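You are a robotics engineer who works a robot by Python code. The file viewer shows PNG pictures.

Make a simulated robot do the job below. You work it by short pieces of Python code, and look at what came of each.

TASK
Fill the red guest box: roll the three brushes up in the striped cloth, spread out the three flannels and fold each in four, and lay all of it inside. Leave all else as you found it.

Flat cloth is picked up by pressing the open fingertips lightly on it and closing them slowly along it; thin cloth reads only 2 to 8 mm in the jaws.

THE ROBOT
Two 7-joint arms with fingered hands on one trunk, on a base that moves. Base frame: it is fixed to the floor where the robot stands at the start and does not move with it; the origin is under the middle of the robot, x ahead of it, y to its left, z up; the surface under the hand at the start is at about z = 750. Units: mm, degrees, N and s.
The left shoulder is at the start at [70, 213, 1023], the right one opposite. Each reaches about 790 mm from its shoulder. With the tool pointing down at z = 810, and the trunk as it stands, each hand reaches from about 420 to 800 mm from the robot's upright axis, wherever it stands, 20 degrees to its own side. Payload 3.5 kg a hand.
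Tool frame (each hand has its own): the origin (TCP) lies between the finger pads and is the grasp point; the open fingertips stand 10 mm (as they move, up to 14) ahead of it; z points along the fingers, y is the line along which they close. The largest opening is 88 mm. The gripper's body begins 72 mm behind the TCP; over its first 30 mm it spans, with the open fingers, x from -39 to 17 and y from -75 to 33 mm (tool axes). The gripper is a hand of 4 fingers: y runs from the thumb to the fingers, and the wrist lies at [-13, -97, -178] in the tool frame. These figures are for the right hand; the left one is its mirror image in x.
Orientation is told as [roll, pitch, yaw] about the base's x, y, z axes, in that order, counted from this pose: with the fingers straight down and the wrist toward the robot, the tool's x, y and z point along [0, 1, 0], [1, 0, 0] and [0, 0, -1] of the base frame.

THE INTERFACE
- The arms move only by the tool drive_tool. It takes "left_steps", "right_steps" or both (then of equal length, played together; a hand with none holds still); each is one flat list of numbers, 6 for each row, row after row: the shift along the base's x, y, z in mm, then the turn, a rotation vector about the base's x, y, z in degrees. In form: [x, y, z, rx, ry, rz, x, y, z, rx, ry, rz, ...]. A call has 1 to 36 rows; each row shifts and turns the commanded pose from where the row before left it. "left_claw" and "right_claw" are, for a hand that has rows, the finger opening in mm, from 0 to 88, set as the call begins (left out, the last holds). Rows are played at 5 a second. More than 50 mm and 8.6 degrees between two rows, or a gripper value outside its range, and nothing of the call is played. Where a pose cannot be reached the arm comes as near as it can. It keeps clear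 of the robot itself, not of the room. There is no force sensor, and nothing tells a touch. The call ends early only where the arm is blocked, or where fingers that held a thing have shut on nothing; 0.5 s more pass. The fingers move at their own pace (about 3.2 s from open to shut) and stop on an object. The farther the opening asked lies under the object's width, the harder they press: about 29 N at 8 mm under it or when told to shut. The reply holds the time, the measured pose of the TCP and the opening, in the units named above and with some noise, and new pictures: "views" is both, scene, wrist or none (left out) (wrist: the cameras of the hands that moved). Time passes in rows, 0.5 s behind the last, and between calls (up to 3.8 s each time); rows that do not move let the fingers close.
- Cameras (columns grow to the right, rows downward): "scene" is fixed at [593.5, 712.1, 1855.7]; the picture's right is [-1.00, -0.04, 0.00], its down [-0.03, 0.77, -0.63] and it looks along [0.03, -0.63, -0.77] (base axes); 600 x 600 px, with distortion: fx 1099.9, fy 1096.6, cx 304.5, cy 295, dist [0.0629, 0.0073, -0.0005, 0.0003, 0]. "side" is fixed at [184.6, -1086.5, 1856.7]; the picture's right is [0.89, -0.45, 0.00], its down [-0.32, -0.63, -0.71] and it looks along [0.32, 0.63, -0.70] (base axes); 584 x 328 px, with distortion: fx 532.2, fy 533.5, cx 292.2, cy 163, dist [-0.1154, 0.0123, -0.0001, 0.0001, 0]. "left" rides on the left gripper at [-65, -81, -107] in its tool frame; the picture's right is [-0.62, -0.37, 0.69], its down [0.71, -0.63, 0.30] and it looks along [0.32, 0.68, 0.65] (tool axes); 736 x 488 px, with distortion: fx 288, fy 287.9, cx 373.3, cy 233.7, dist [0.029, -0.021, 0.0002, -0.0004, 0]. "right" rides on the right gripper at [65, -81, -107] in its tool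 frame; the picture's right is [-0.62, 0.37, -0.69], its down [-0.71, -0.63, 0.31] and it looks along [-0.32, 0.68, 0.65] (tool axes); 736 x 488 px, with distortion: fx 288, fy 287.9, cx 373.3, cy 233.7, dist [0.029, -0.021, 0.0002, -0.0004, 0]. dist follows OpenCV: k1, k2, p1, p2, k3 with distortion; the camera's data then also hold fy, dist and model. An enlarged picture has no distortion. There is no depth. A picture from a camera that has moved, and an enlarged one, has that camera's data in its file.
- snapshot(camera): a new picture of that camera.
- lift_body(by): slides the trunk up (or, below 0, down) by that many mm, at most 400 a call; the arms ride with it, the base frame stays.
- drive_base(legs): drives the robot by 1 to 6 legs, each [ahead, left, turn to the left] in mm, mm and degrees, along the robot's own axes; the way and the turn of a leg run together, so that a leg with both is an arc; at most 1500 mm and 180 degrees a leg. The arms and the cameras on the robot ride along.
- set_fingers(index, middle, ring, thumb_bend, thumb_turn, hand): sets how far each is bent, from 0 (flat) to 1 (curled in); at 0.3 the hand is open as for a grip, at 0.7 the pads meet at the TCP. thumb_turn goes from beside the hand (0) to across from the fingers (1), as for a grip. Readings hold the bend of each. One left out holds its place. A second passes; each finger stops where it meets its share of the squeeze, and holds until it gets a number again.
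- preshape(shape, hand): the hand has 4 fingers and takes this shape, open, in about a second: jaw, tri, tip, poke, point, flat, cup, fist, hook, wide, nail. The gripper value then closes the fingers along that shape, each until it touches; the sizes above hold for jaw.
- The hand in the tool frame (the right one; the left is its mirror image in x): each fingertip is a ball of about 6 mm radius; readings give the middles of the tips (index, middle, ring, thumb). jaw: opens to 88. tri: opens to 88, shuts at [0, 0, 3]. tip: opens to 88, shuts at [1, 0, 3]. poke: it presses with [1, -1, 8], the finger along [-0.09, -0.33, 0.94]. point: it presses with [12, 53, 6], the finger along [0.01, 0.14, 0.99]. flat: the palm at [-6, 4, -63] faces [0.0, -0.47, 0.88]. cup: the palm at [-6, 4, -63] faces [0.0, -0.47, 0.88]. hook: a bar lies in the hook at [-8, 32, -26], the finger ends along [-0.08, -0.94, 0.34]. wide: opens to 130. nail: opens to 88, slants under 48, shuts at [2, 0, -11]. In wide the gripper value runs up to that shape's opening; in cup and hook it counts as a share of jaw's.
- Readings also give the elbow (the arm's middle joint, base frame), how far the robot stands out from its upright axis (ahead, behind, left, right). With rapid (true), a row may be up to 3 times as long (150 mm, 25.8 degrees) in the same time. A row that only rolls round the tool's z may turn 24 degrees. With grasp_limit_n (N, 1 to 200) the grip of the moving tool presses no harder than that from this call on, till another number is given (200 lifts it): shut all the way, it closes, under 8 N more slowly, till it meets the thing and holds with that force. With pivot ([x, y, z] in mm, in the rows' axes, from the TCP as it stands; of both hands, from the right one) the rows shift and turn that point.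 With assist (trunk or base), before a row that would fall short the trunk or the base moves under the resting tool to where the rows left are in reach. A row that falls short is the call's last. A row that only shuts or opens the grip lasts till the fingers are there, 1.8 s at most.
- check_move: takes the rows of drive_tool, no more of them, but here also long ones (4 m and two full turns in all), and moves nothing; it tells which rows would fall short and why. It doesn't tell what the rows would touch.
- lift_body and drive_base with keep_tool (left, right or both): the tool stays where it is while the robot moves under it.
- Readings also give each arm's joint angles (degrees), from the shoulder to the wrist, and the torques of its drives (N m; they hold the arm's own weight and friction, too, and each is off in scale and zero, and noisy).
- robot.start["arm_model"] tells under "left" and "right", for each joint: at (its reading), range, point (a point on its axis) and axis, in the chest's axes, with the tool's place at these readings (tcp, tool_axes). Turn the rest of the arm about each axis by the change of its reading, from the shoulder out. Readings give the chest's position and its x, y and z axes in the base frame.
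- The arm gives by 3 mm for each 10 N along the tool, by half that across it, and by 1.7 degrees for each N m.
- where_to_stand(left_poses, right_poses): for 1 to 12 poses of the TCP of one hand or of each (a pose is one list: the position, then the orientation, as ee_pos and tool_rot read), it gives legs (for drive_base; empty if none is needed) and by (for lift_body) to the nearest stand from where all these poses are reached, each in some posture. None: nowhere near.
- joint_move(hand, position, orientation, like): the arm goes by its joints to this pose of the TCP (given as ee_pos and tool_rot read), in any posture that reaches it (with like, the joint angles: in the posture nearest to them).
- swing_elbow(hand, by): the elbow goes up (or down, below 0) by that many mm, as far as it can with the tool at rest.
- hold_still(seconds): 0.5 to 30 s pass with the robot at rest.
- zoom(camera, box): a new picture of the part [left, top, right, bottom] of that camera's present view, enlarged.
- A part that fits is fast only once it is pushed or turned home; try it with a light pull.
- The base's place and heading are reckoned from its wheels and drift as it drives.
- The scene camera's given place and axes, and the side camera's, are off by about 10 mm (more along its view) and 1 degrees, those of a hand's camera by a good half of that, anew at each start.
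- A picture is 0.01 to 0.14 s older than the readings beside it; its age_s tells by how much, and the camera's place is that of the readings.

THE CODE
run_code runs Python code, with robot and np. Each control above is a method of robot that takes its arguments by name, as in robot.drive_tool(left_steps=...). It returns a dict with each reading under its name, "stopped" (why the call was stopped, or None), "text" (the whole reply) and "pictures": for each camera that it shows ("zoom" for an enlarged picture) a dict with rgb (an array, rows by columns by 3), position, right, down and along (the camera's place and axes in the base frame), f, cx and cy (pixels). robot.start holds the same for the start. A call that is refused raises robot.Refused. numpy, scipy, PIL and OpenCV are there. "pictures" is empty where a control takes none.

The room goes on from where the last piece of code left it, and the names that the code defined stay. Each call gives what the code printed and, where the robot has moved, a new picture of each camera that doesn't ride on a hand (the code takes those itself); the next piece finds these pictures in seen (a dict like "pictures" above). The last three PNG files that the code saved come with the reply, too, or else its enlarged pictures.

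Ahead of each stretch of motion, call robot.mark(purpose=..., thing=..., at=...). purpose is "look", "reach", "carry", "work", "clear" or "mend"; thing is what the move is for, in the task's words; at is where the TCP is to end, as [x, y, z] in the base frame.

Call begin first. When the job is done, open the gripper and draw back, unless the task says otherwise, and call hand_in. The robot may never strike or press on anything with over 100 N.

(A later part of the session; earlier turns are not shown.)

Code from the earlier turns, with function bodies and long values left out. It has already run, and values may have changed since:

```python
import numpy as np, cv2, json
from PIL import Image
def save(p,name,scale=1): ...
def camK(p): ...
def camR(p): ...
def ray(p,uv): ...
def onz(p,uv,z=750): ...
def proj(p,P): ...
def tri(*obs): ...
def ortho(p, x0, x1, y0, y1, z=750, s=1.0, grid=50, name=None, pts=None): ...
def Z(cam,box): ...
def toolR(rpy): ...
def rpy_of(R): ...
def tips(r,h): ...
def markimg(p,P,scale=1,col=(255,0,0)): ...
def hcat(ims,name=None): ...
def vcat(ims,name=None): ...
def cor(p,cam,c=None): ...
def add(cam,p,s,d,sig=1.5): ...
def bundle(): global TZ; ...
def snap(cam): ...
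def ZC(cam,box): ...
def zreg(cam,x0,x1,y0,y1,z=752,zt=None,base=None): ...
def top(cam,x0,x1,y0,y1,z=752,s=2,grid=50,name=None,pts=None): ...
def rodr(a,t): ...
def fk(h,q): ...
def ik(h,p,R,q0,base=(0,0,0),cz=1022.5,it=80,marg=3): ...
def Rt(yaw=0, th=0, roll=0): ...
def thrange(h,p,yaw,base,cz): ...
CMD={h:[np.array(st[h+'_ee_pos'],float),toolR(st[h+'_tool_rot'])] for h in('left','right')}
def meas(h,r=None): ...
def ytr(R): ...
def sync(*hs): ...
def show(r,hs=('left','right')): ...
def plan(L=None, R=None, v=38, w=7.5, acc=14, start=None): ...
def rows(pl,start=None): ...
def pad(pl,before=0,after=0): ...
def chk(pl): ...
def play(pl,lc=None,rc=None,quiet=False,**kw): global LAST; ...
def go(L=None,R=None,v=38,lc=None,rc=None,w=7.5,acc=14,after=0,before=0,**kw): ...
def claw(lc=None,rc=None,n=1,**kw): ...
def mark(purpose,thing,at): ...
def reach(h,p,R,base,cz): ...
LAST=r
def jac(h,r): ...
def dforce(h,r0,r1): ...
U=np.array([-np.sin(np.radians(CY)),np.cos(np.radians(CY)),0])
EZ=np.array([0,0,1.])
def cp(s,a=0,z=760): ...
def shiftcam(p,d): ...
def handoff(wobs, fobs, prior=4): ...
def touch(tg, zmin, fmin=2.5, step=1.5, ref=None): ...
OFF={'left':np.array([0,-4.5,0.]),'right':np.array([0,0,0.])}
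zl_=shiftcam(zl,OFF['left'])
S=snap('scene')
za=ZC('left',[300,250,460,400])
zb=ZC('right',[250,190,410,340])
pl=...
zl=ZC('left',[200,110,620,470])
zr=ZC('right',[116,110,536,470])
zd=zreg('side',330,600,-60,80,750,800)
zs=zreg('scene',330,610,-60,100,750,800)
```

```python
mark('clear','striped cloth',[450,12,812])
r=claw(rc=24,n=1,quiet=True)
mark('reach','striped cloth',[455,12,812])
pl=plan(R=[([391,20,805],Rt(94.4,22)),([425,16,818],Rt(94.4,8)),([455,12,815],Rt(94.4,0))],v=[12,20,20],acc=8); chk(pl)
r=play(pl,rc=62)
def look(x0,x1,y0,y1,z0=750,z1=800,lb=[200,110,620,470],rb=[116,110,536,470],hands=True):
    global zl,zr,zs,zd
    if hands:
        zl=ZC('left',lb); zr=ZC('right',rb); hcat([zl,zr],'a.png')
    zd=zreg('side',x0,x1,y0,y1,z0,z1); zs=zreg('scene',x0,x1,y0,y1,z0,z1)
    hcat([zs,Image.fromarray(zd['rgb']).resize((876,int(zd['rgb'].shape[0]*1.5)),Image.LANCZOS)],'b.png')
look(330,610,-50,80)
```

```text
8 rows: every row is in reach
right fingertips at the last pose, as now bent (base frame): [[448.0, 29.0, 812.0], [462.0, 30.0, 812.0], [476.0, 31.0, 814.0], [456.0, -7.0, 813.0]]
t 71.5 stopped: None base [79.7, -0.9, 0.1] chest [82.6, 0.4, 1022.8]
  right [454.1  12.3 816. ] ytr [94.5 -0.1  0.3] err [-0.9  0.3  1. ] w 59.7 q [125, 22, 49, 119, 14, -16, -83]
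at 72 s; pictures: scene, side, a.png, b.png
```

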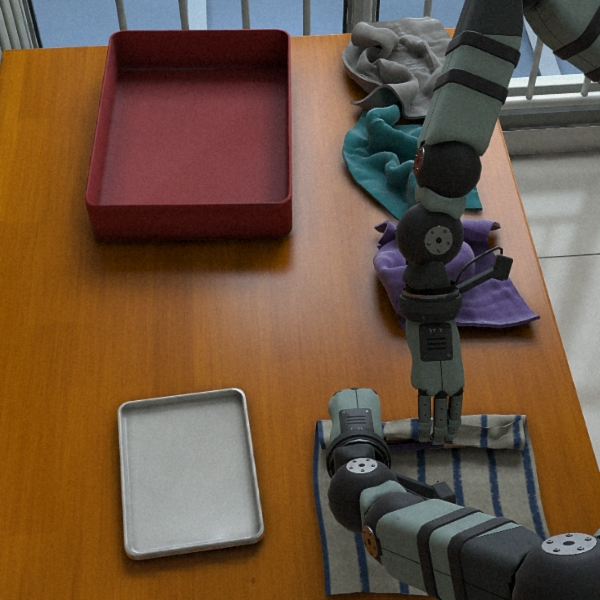

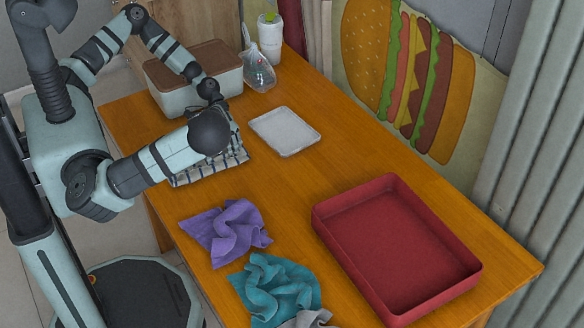

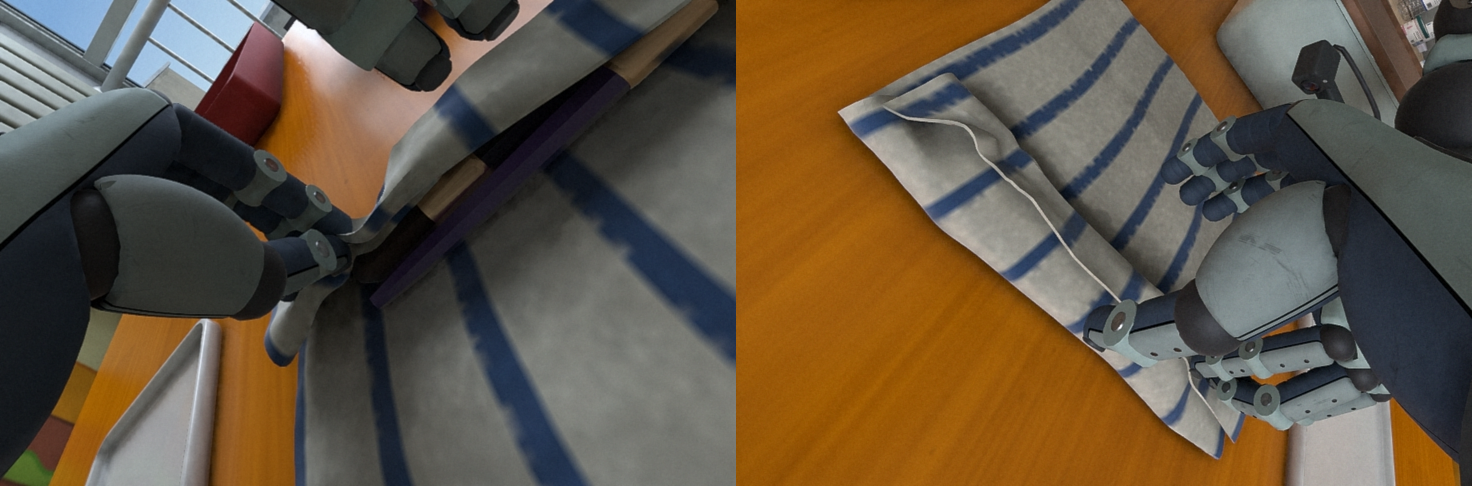

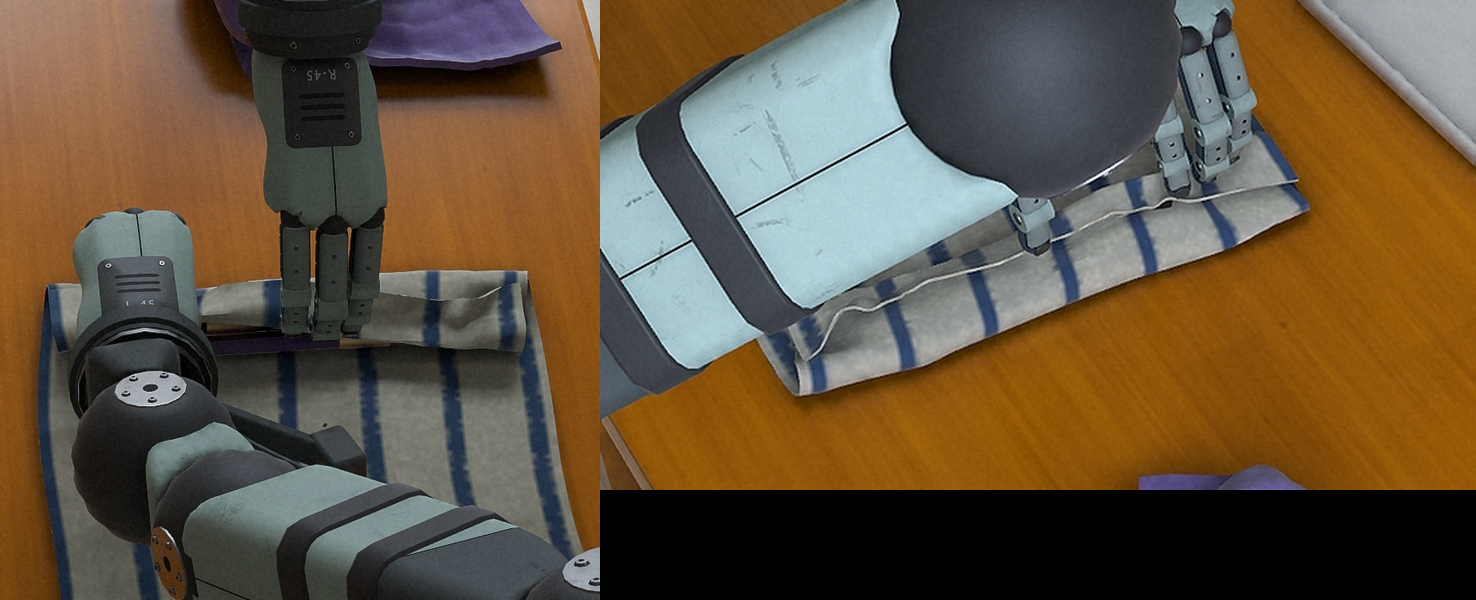

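```python
mark('clear','striped cloth',[560,150,850])
r=claw(lc=22,n=1,quiet=True)
pl=plan(L=[([540,50,781],None),([545,85,800],Rt(-85.6,-14)),([560,150,850],Rt(-85.6,0))],v=[12,20,30],acc=8); chk(pl)
r=play(pl)
look(330,610,-50,80,lb=[200,20,700,400])
```

```text
10 rows: every row is in reach
left fingertips at the last pose, as now bent (base frame): [[557.0, 132.0, 845.0], [571.0, 133.0, 845.0], [585.0, 134.0, 849.0], [559.0, 167.0, 847.0]]
t 75.7 stopped: None base [79.7, -0.9, 0.1] chest [82.6, 0.3, 1021.7]
  left [560.7 149.9 849.3] ytr [-85.7  -0.2   0. ] err [ 0.7 -0.1 -0.7] w 22.0 q [136, 35, 27, 102, 7, -40, -93]
at 76 s; pictures: scene, side, a.png, b.png
```

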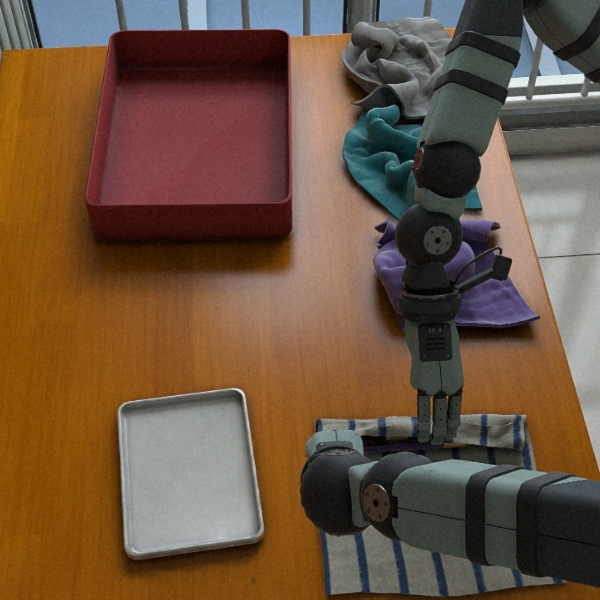

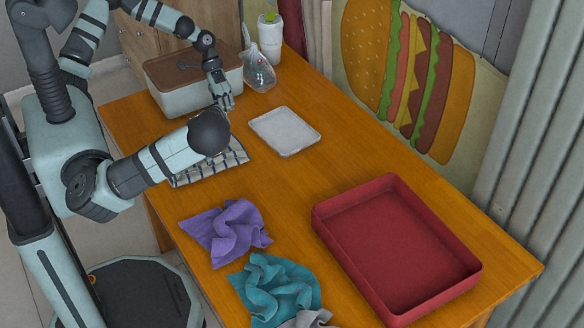

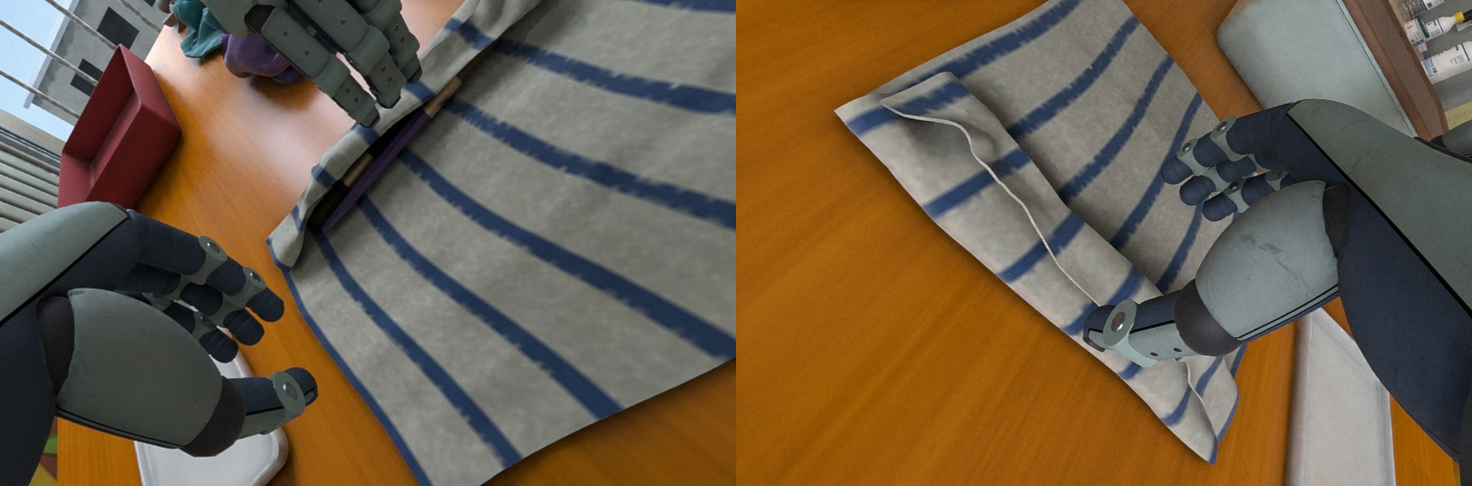

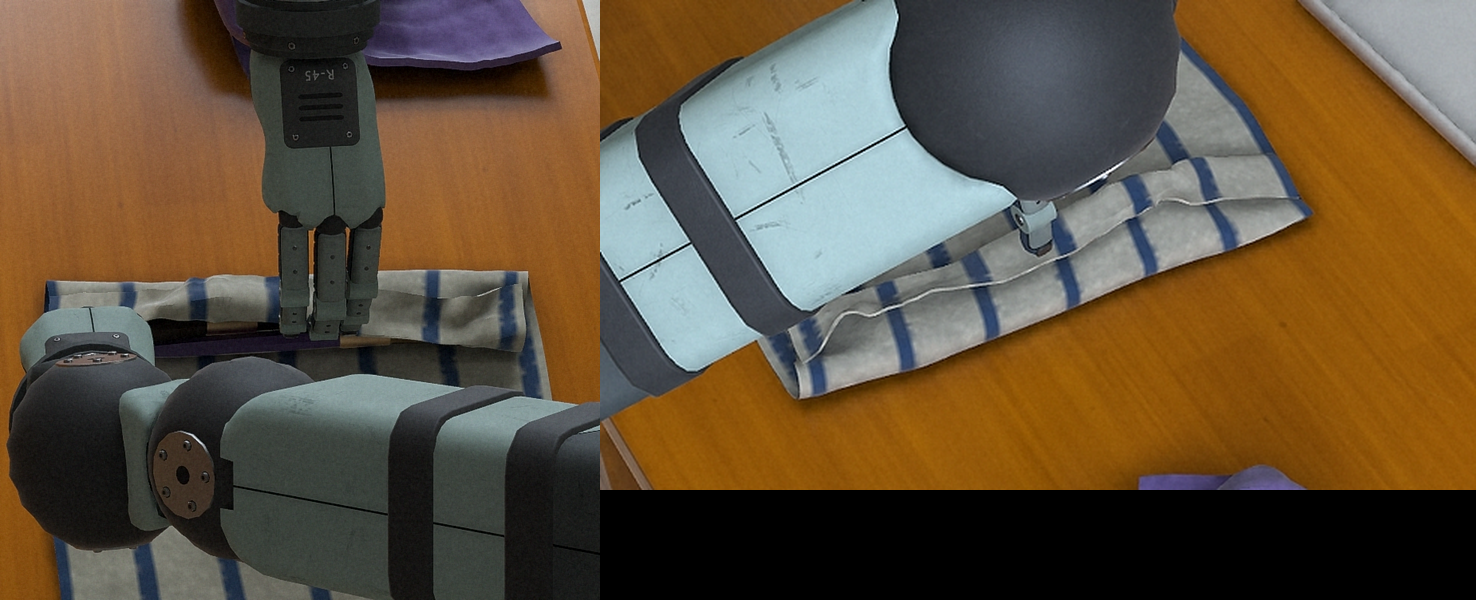

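```python
def sd(u,v): return np.array([u-600,v])/1.5
for n,a,b in(('edge s2',sd(897,300),(997-736,175)),('edge s3',sd(985,283),(1057-736,258)),('corner',sd(808,363),(884-736,104)),('rear near',sd(800,399),(836-736,110)),('rear far',sd(1311,213),(1213-736,463))):
    X,e=tri((zd,a),(zr,b)); print(n,X.round(1),e)
za=zreg('scene',400,560,-20,60,750,790); zb=ZC('left',[330,50,530,230]); hcat([za,zb],'a.png')
hcat([top('left',320,620,-60,100,z=757,s=2.5),top('right',320,620,-60,100,z=765,s=2.5),top('scene',320,620,-60,100,z=765,s=2.5)],'b.png')
```

```text
edge s2 [398.6   4.3 776.9] [0.3, 0.3]
edge s3 [438.3  -2.7 777.1] [2.1, 2.1]
corner [353.1  -3.8 766.6] [0.2, 0.2]
rear near [344.9 -13.7 757. ] [0.0, 0.0]
rear far [589.5  -8.3 755.2] [0.4, 0.4]
at 76 s; pictures: a.png, b.png
```

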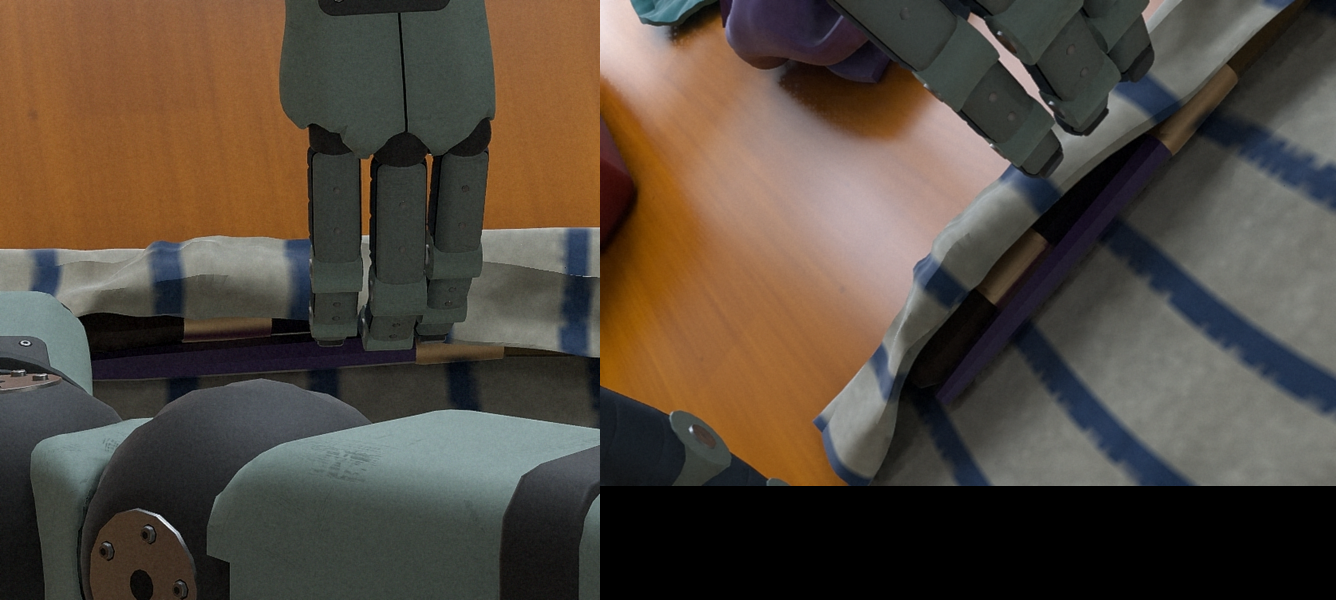

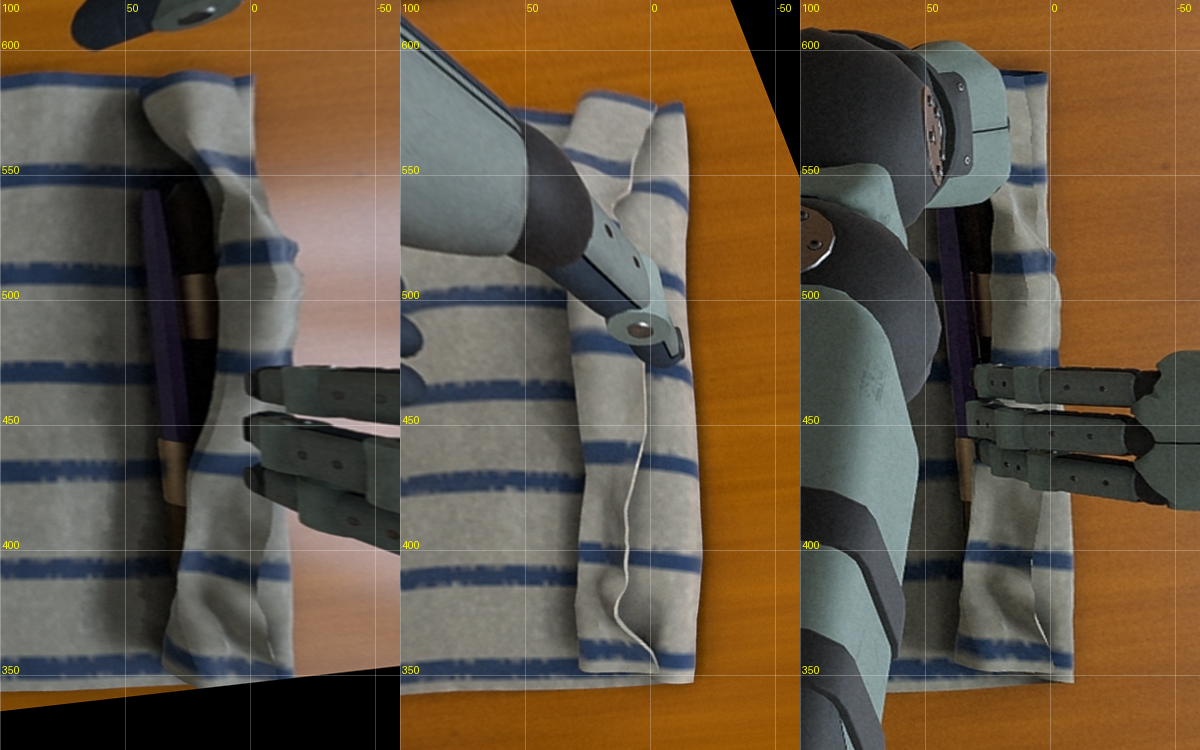

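```python
print(LAST['right_fingertips'])
RR=Rt(94.4)
mark('reach','striped cloth',[460,-33,774.5])
r0=go(R=[([459,-26,800],None),([460,-33,785],None),([460,-33,774.5],None)],v=[20,12,7],acc=8)
print(r0['right_joint torques'])
look(380,560,-40,70,lb=[300,20,560,260],rb=[176,110,476,380])
```

```text
[[4.9, 36.9, 2.7], [-8.6, 37.2, 3.5], [-22.8, 37.8, 1.1], [0.5, -38.2, 1.5]]
t 77.8 stopped: None base [79.7, -0.9, 0.1] chest [82.6, 0.1, 1021.7]
  right [458.9 -33.3 774.4] ytr [94.6 -0.1  0.4] err [-1.1 -0.3 -0.1] w 59.7 q [122, 28, 41, 120, 11, -15, -93]
[12.88, -1.24, 4.88, -1.3, -1.0, -0.03, -0.03]
at 78 s; pictures: scene, side, a.png, b.png
```

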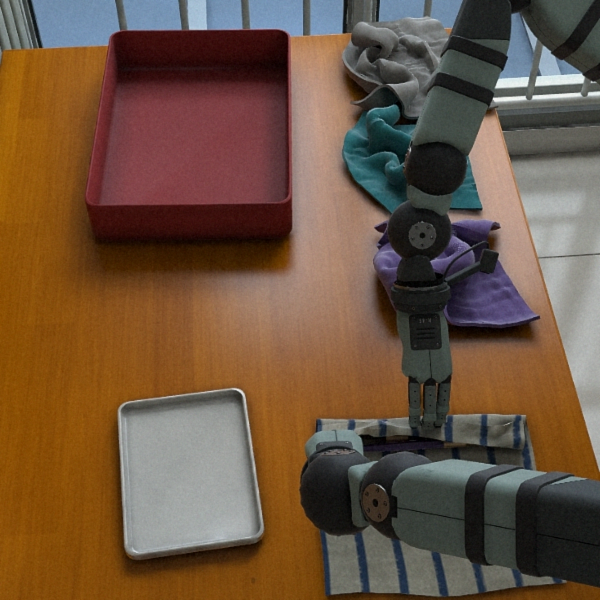

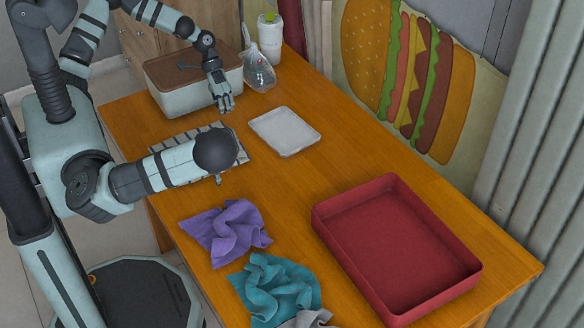

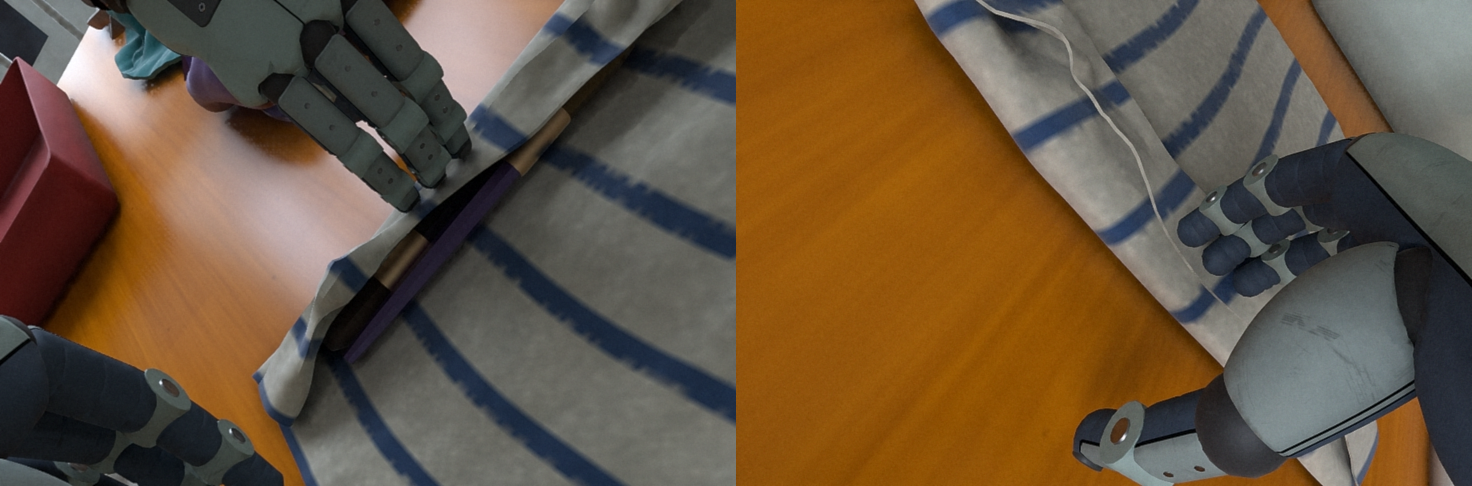

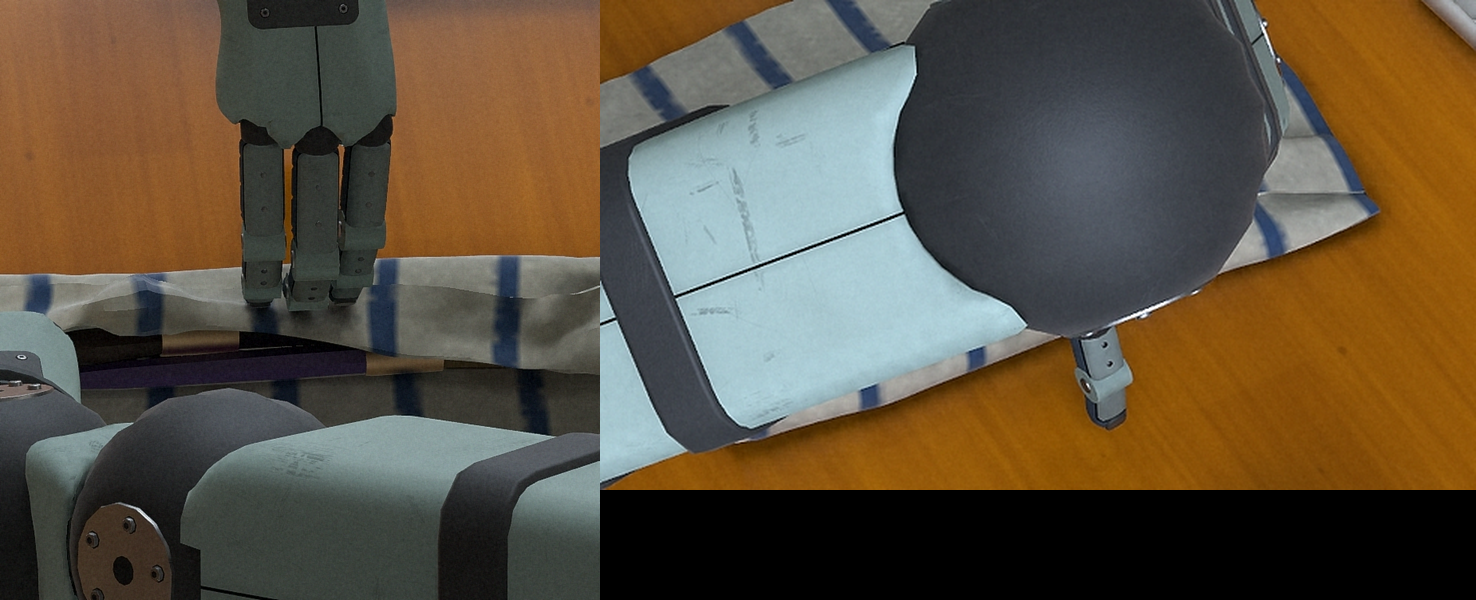

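```python
p0=np.array([460,-33,772.3])
mark('work','striped cloth',p0+U*46)
r=go(R=[(p0+U*2,None),(p0+U*46,None)],v=[4,7],acc=4); print(dforce('right',r0,r))
look(330,610,-20,90,lb=[300,20,600,290],rb=[176,110,476,380])
S=snap('scene'); print('FL',onz(S,(329,594),750).round(1))
```

```text
t 79.9 stopped: None base [79.7, -0.9, 0.1] chest [82.7, 0.3, 1021.6]
  right [455.4  13.4 772.6] ytr [94.6  0.   0.3] err [-1.1  0.5  0.3] w 60.6 q [119, 20, 47, 117, 12, -12, -87]
[-0.4  2.5 -3.2]
FL [574.9 210.6 750. ]
at 80 s; pictures: scene, side, a.png, b.png
```

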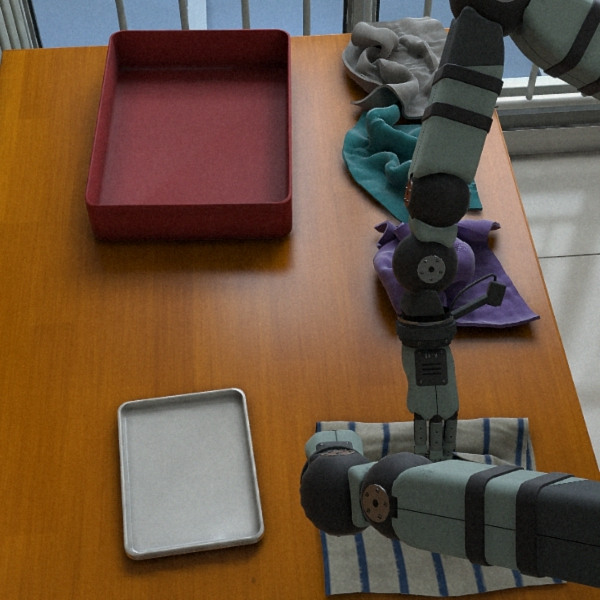

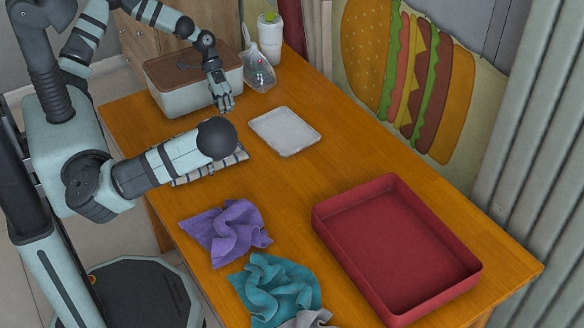

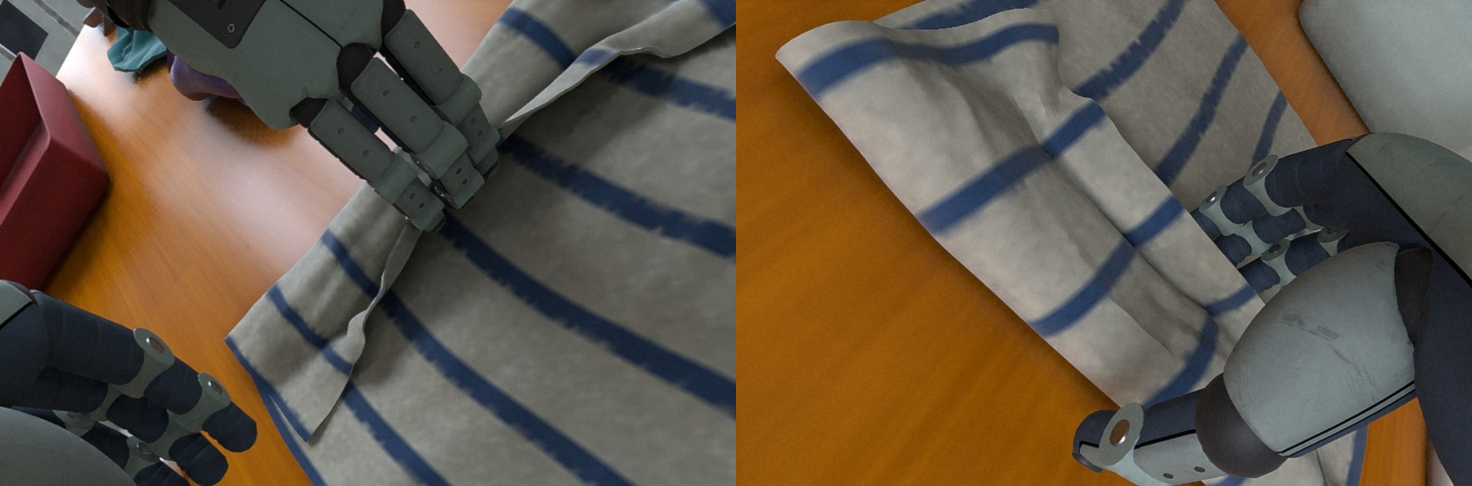

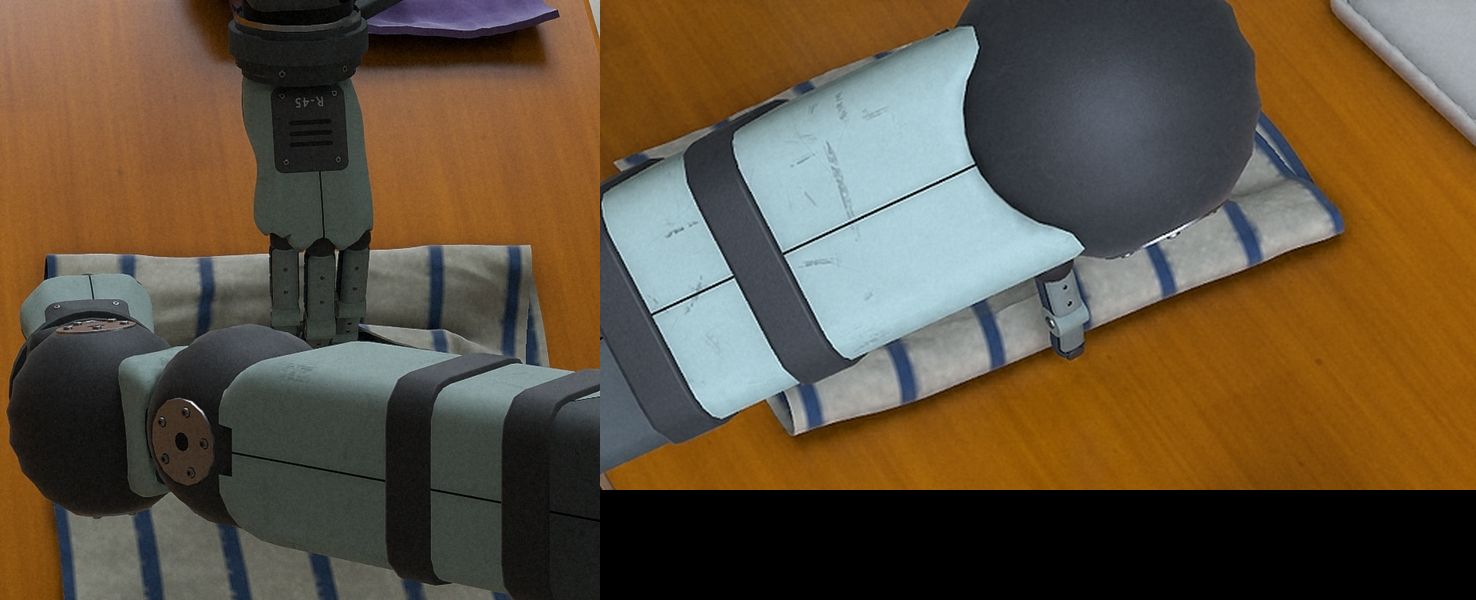

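```python
zl_=shiftcam(zl,OFF['left'])
zl2=shiftcam(ZC('left',[400,0,700,200]),OFF['left']); zr2=ZC('right',[150,40,450,320]); hcat([zl2,zr2],'a.png')
for n,a,b in(('edge s3',(590,52),(1178-736,197)),):
    X,e=tri((zl_,a),(zr,b)); print(n,X.round(1),e)
print(tips(LAST,'right').round(1))
hcat([top('left',320,620,-40,120,z=770,s=2.5),top('right',320,620,-40,120,z=770,s=2.5),top('scene',320,620,-40,120,z=765,s=2.5)],'b.png')
```

```text
edge s3 [418.   54.2 778. ] [16.7, 16.7]
[[447.5  49.8 769.9]
 [461.   51.2 769.1]
 [475.1  52.9 771.4]
 [458.  -24.7 771.1]]
at 80 s; pictures: a.png, b.png
```

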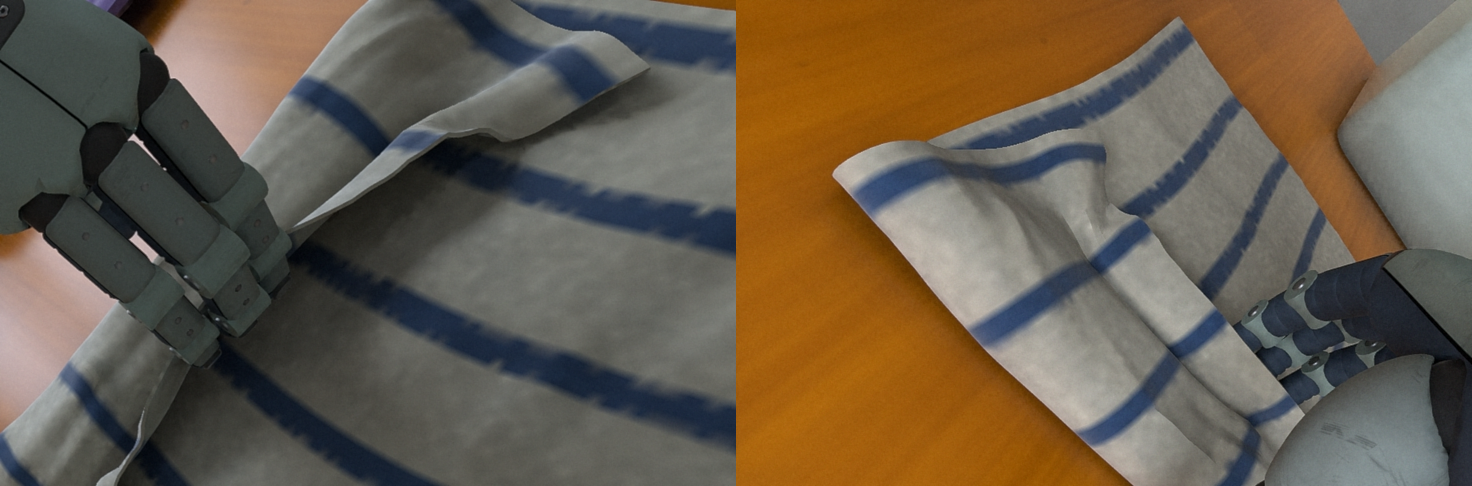

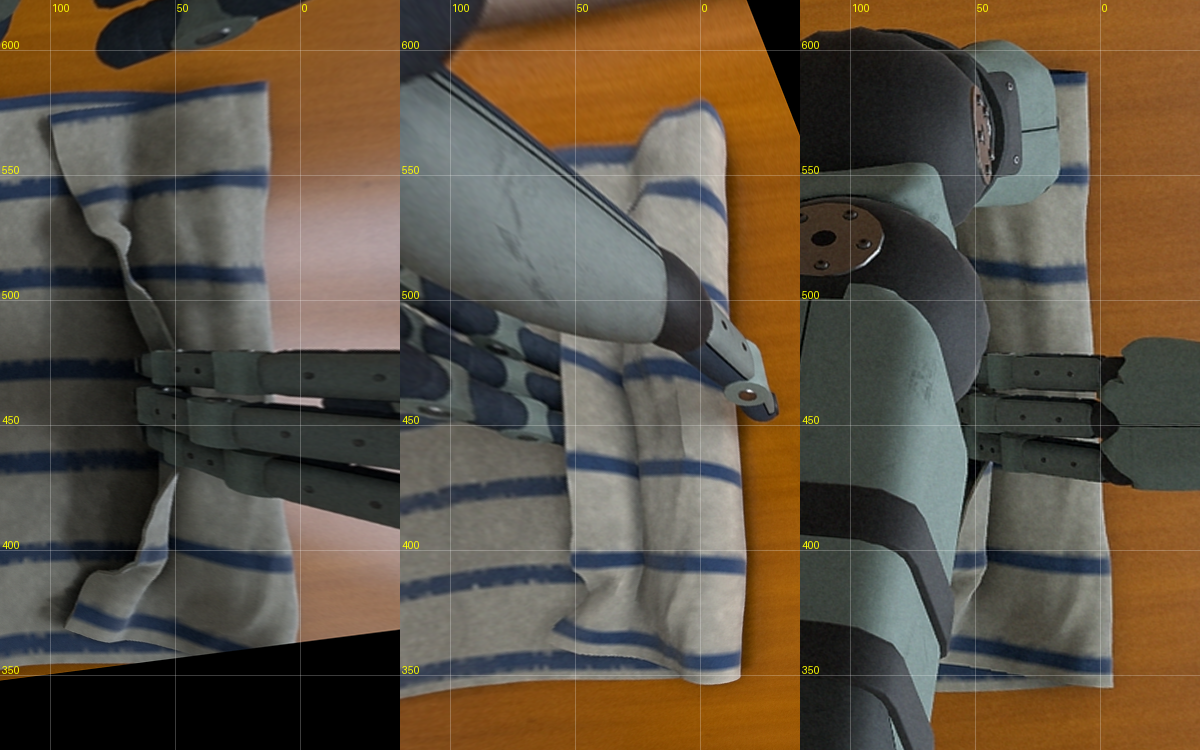

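```python
p1=CMD['right'][0].copy()
mark('reach','striped cloth',p1+U*-8+EZ*26)
r=go(R=[(p1+U*14+EZ*4,None),(p1+U*15+EZ*22,None),(p1+U*-6+EZ*27,None)],v=12,acc=7)
zl2=shiftcam(ZC('left',[330,20,690,320]),OFF['left']); zr2=ZC('right',[150,40,480,380]); hcat([zl2,zr2],'a.png')
hcat([top('left',320,620,-40,120,z=765,s=2.5),top('right',320,620,-40,120,z=765,s=2.5),top('scene',320,620,-40,120,z=765,s=2.5)],'b.png')
zd=zreg('side',330,610,-10,80,750,790); save(zd,'c.png',2)
```

```text
t 81.6 stopped: None base [79.7, -0.9, 0.1] chest [82.6, 0.2, 1021.7]
  right [456.1   7.4 799.4] ytr [94.6 -0.1  0.3] err [-0.8  0.5  0.1] w 60.6 q [123, 22, 47, 118, 13, -15, -85]
at 82 s; pictures: scene, side, a.png, b.png, c.png
```

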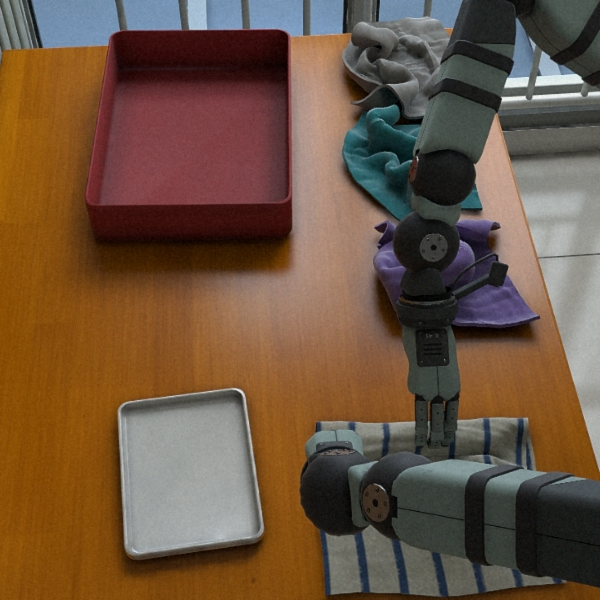

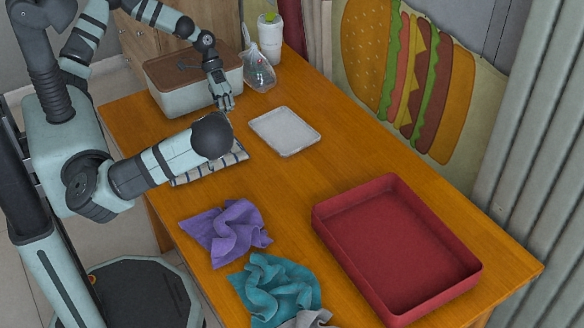

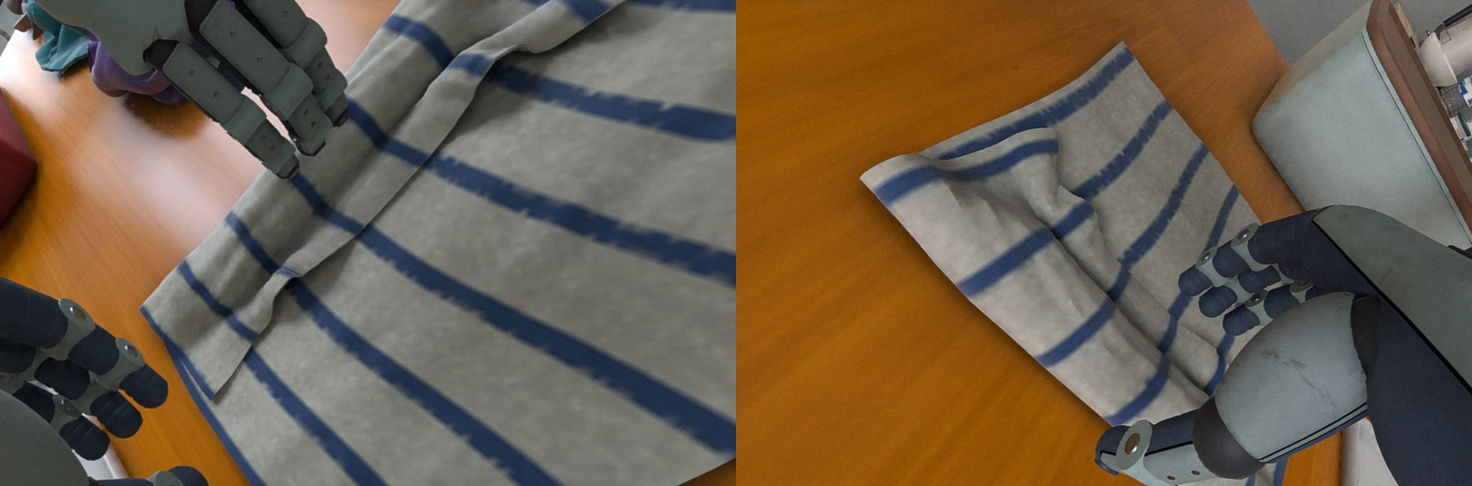

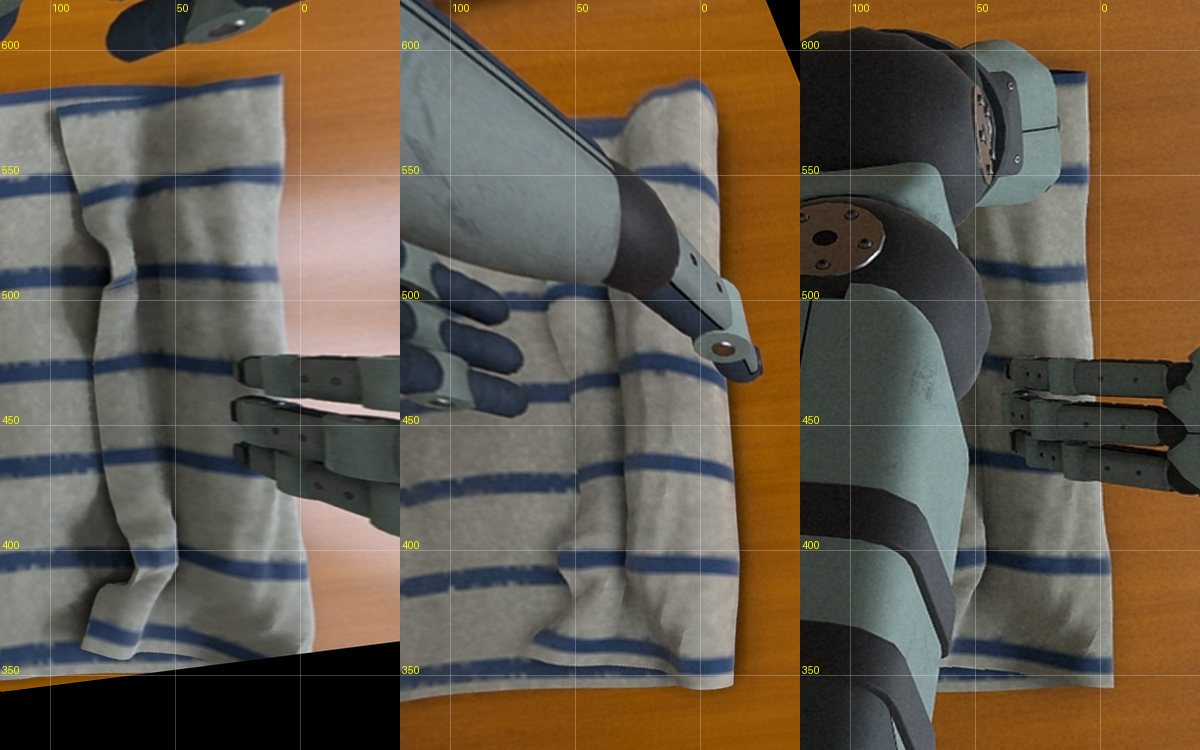

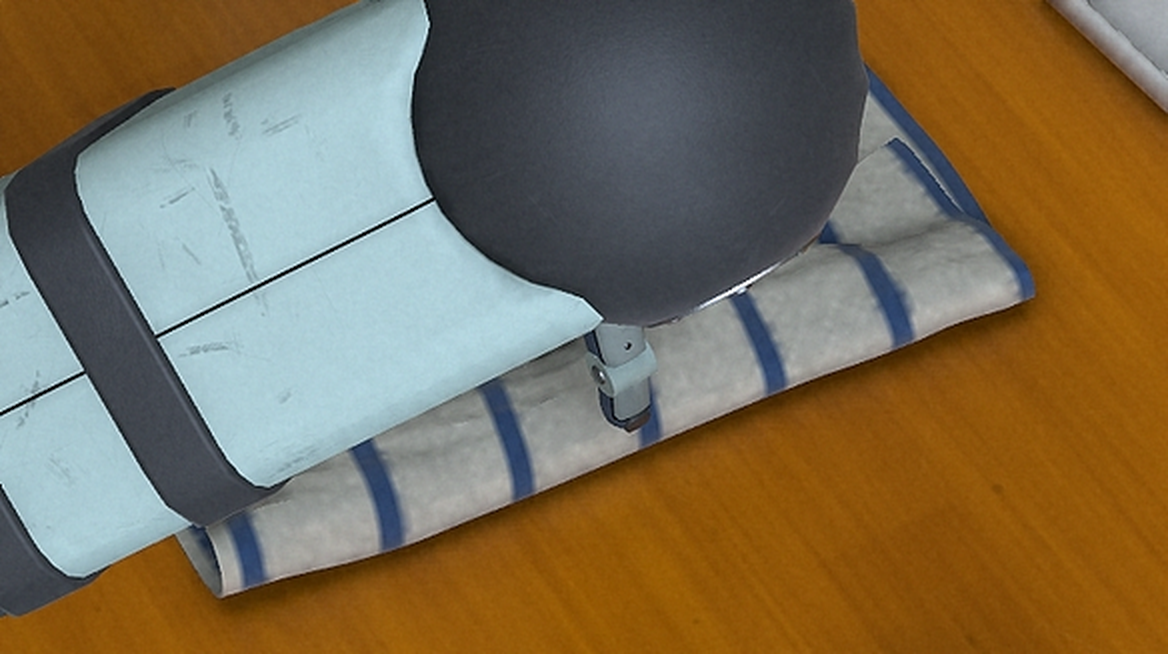

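```python
def pose2(F,Tb,x=458.,yaw=94.4):
    # F, Tb: (y,z) of the fingertips' and the thumb's middles; the roll runs along U
    F=np.array(F,float);Tb=np.array(Tb,float); d=F-Tb; th=np.degrees(np.arctan2(-d[1],d[0])); w=np.linalg.norm(d)-14.5
    m=(F+Tb)/2; Rr=Rt(yaw,th); p=np.array([x-(m[0]-25)*np.tan(np.radians(yaw-90)),m[0],m[1]])-2.8*Rr[:,2]
    return p,Rr,w,th
Fp=(62.5,757.)
p,Rr,w,th=pose2(Fp,(-11.5,765.5)); print(p,w,th)
mark('reach','striped cloth',p); r0=LAST
r=go(R=[(p+[0,-3,16],Rr),(p,Rr)],v=[14,7],acc=6); print(dforce('right',r0,r),tips(r,'right').round(1))
zl2=shiftcam(ZC('left',[330,20,690,320]),OFF['left']); zr2=ZC('right',[150,40,480,380]); hcat([zl2,zr2],'a.png')
```

```text
[457.93701378  25.81857895 764.03170929] 59.98657597178165 6.552554670829273
t 83.3 stopped: None base [79.7, -0.9, 0.1] chest [82.7, 0.5, 1021.7]
  right [457.5  26.4 764.7] ytr [94.6  6.3  0.2] err [-0.4  0.6  0.7] w 60.6 q [120, 12, 47, 114, 16, -12, -82]
[-0.1  0.2  0.4] [[449.7  62.3 758. ]
 [463.1  63.6 757.1]
 [477.2  65.5 759.4]
 [460.1 -11.7 767.4]]
at 83 s; pictures: scene, side, a.png
```

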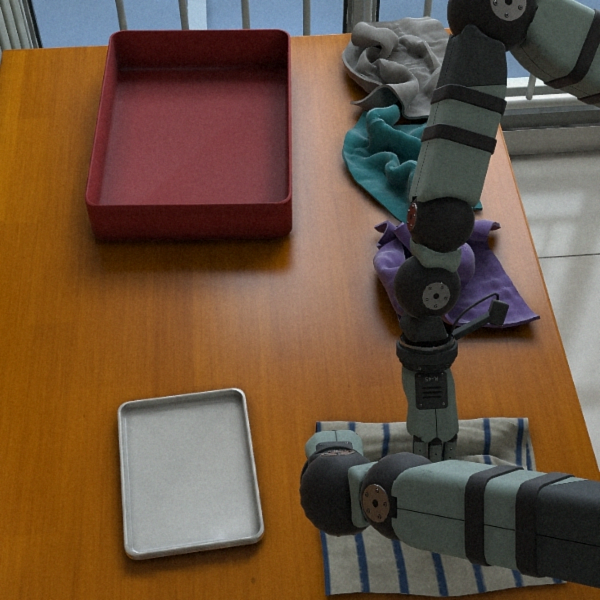

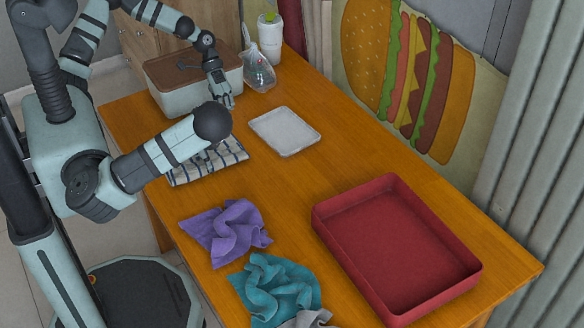

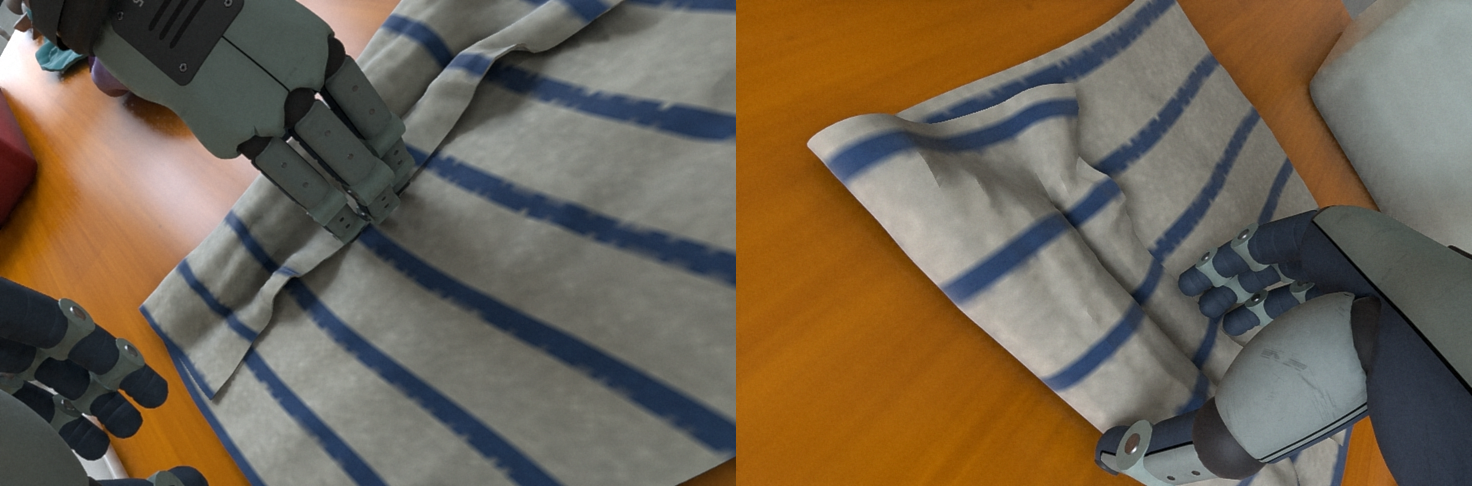

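```python
Fp=(63,756.); seq=[]
for w_,zt in zip([54.5,49,43.5,38,32.5,27,22,22],[764.5,765.5,767,768.3,769,769,769,769]):
    yt=Fp[0]-np.sqrt((w_+14.5)**2-(zt-Fp[1])**2); p,Rr,w,th=pose2(Fp,(yt,zt)); seq.append((p,Rr))
mark('work','striped cloth',seq[-1][0])
r=play({'right':seq},rc=22); print(dforce('right',r0,r),tips(r,'right').round(1))
zl2=shiftcam(ZC('left',[330,20,690,320]),OFF['left']); zr2=ZC('right',[150,40,480,380]); hcat([zl2,zr2],'a.png')
look(330,610,-10,90,hands=False)
```

```text
t 86.1 stopped: None base [79.7, -0.9, 0.1] chest [82.4, 0.8, 1021.7]
  right [456.6  46.5 765.7] ytr [94.4 20.7 -0. ] err [ 0.3 -0.4  0.6] w 16.8 q [124, -3, 50, 106, 25, -18, -72]
[-1.8  2.7 -1.9] [[451.3  56.3 758.7]
 [464.4  58.4 758.4]
 [478.6  61.6 760.8]
 [457.4  31.2 769.3]]
at 86 s; pictures: scene, side, a.png, b.png
```

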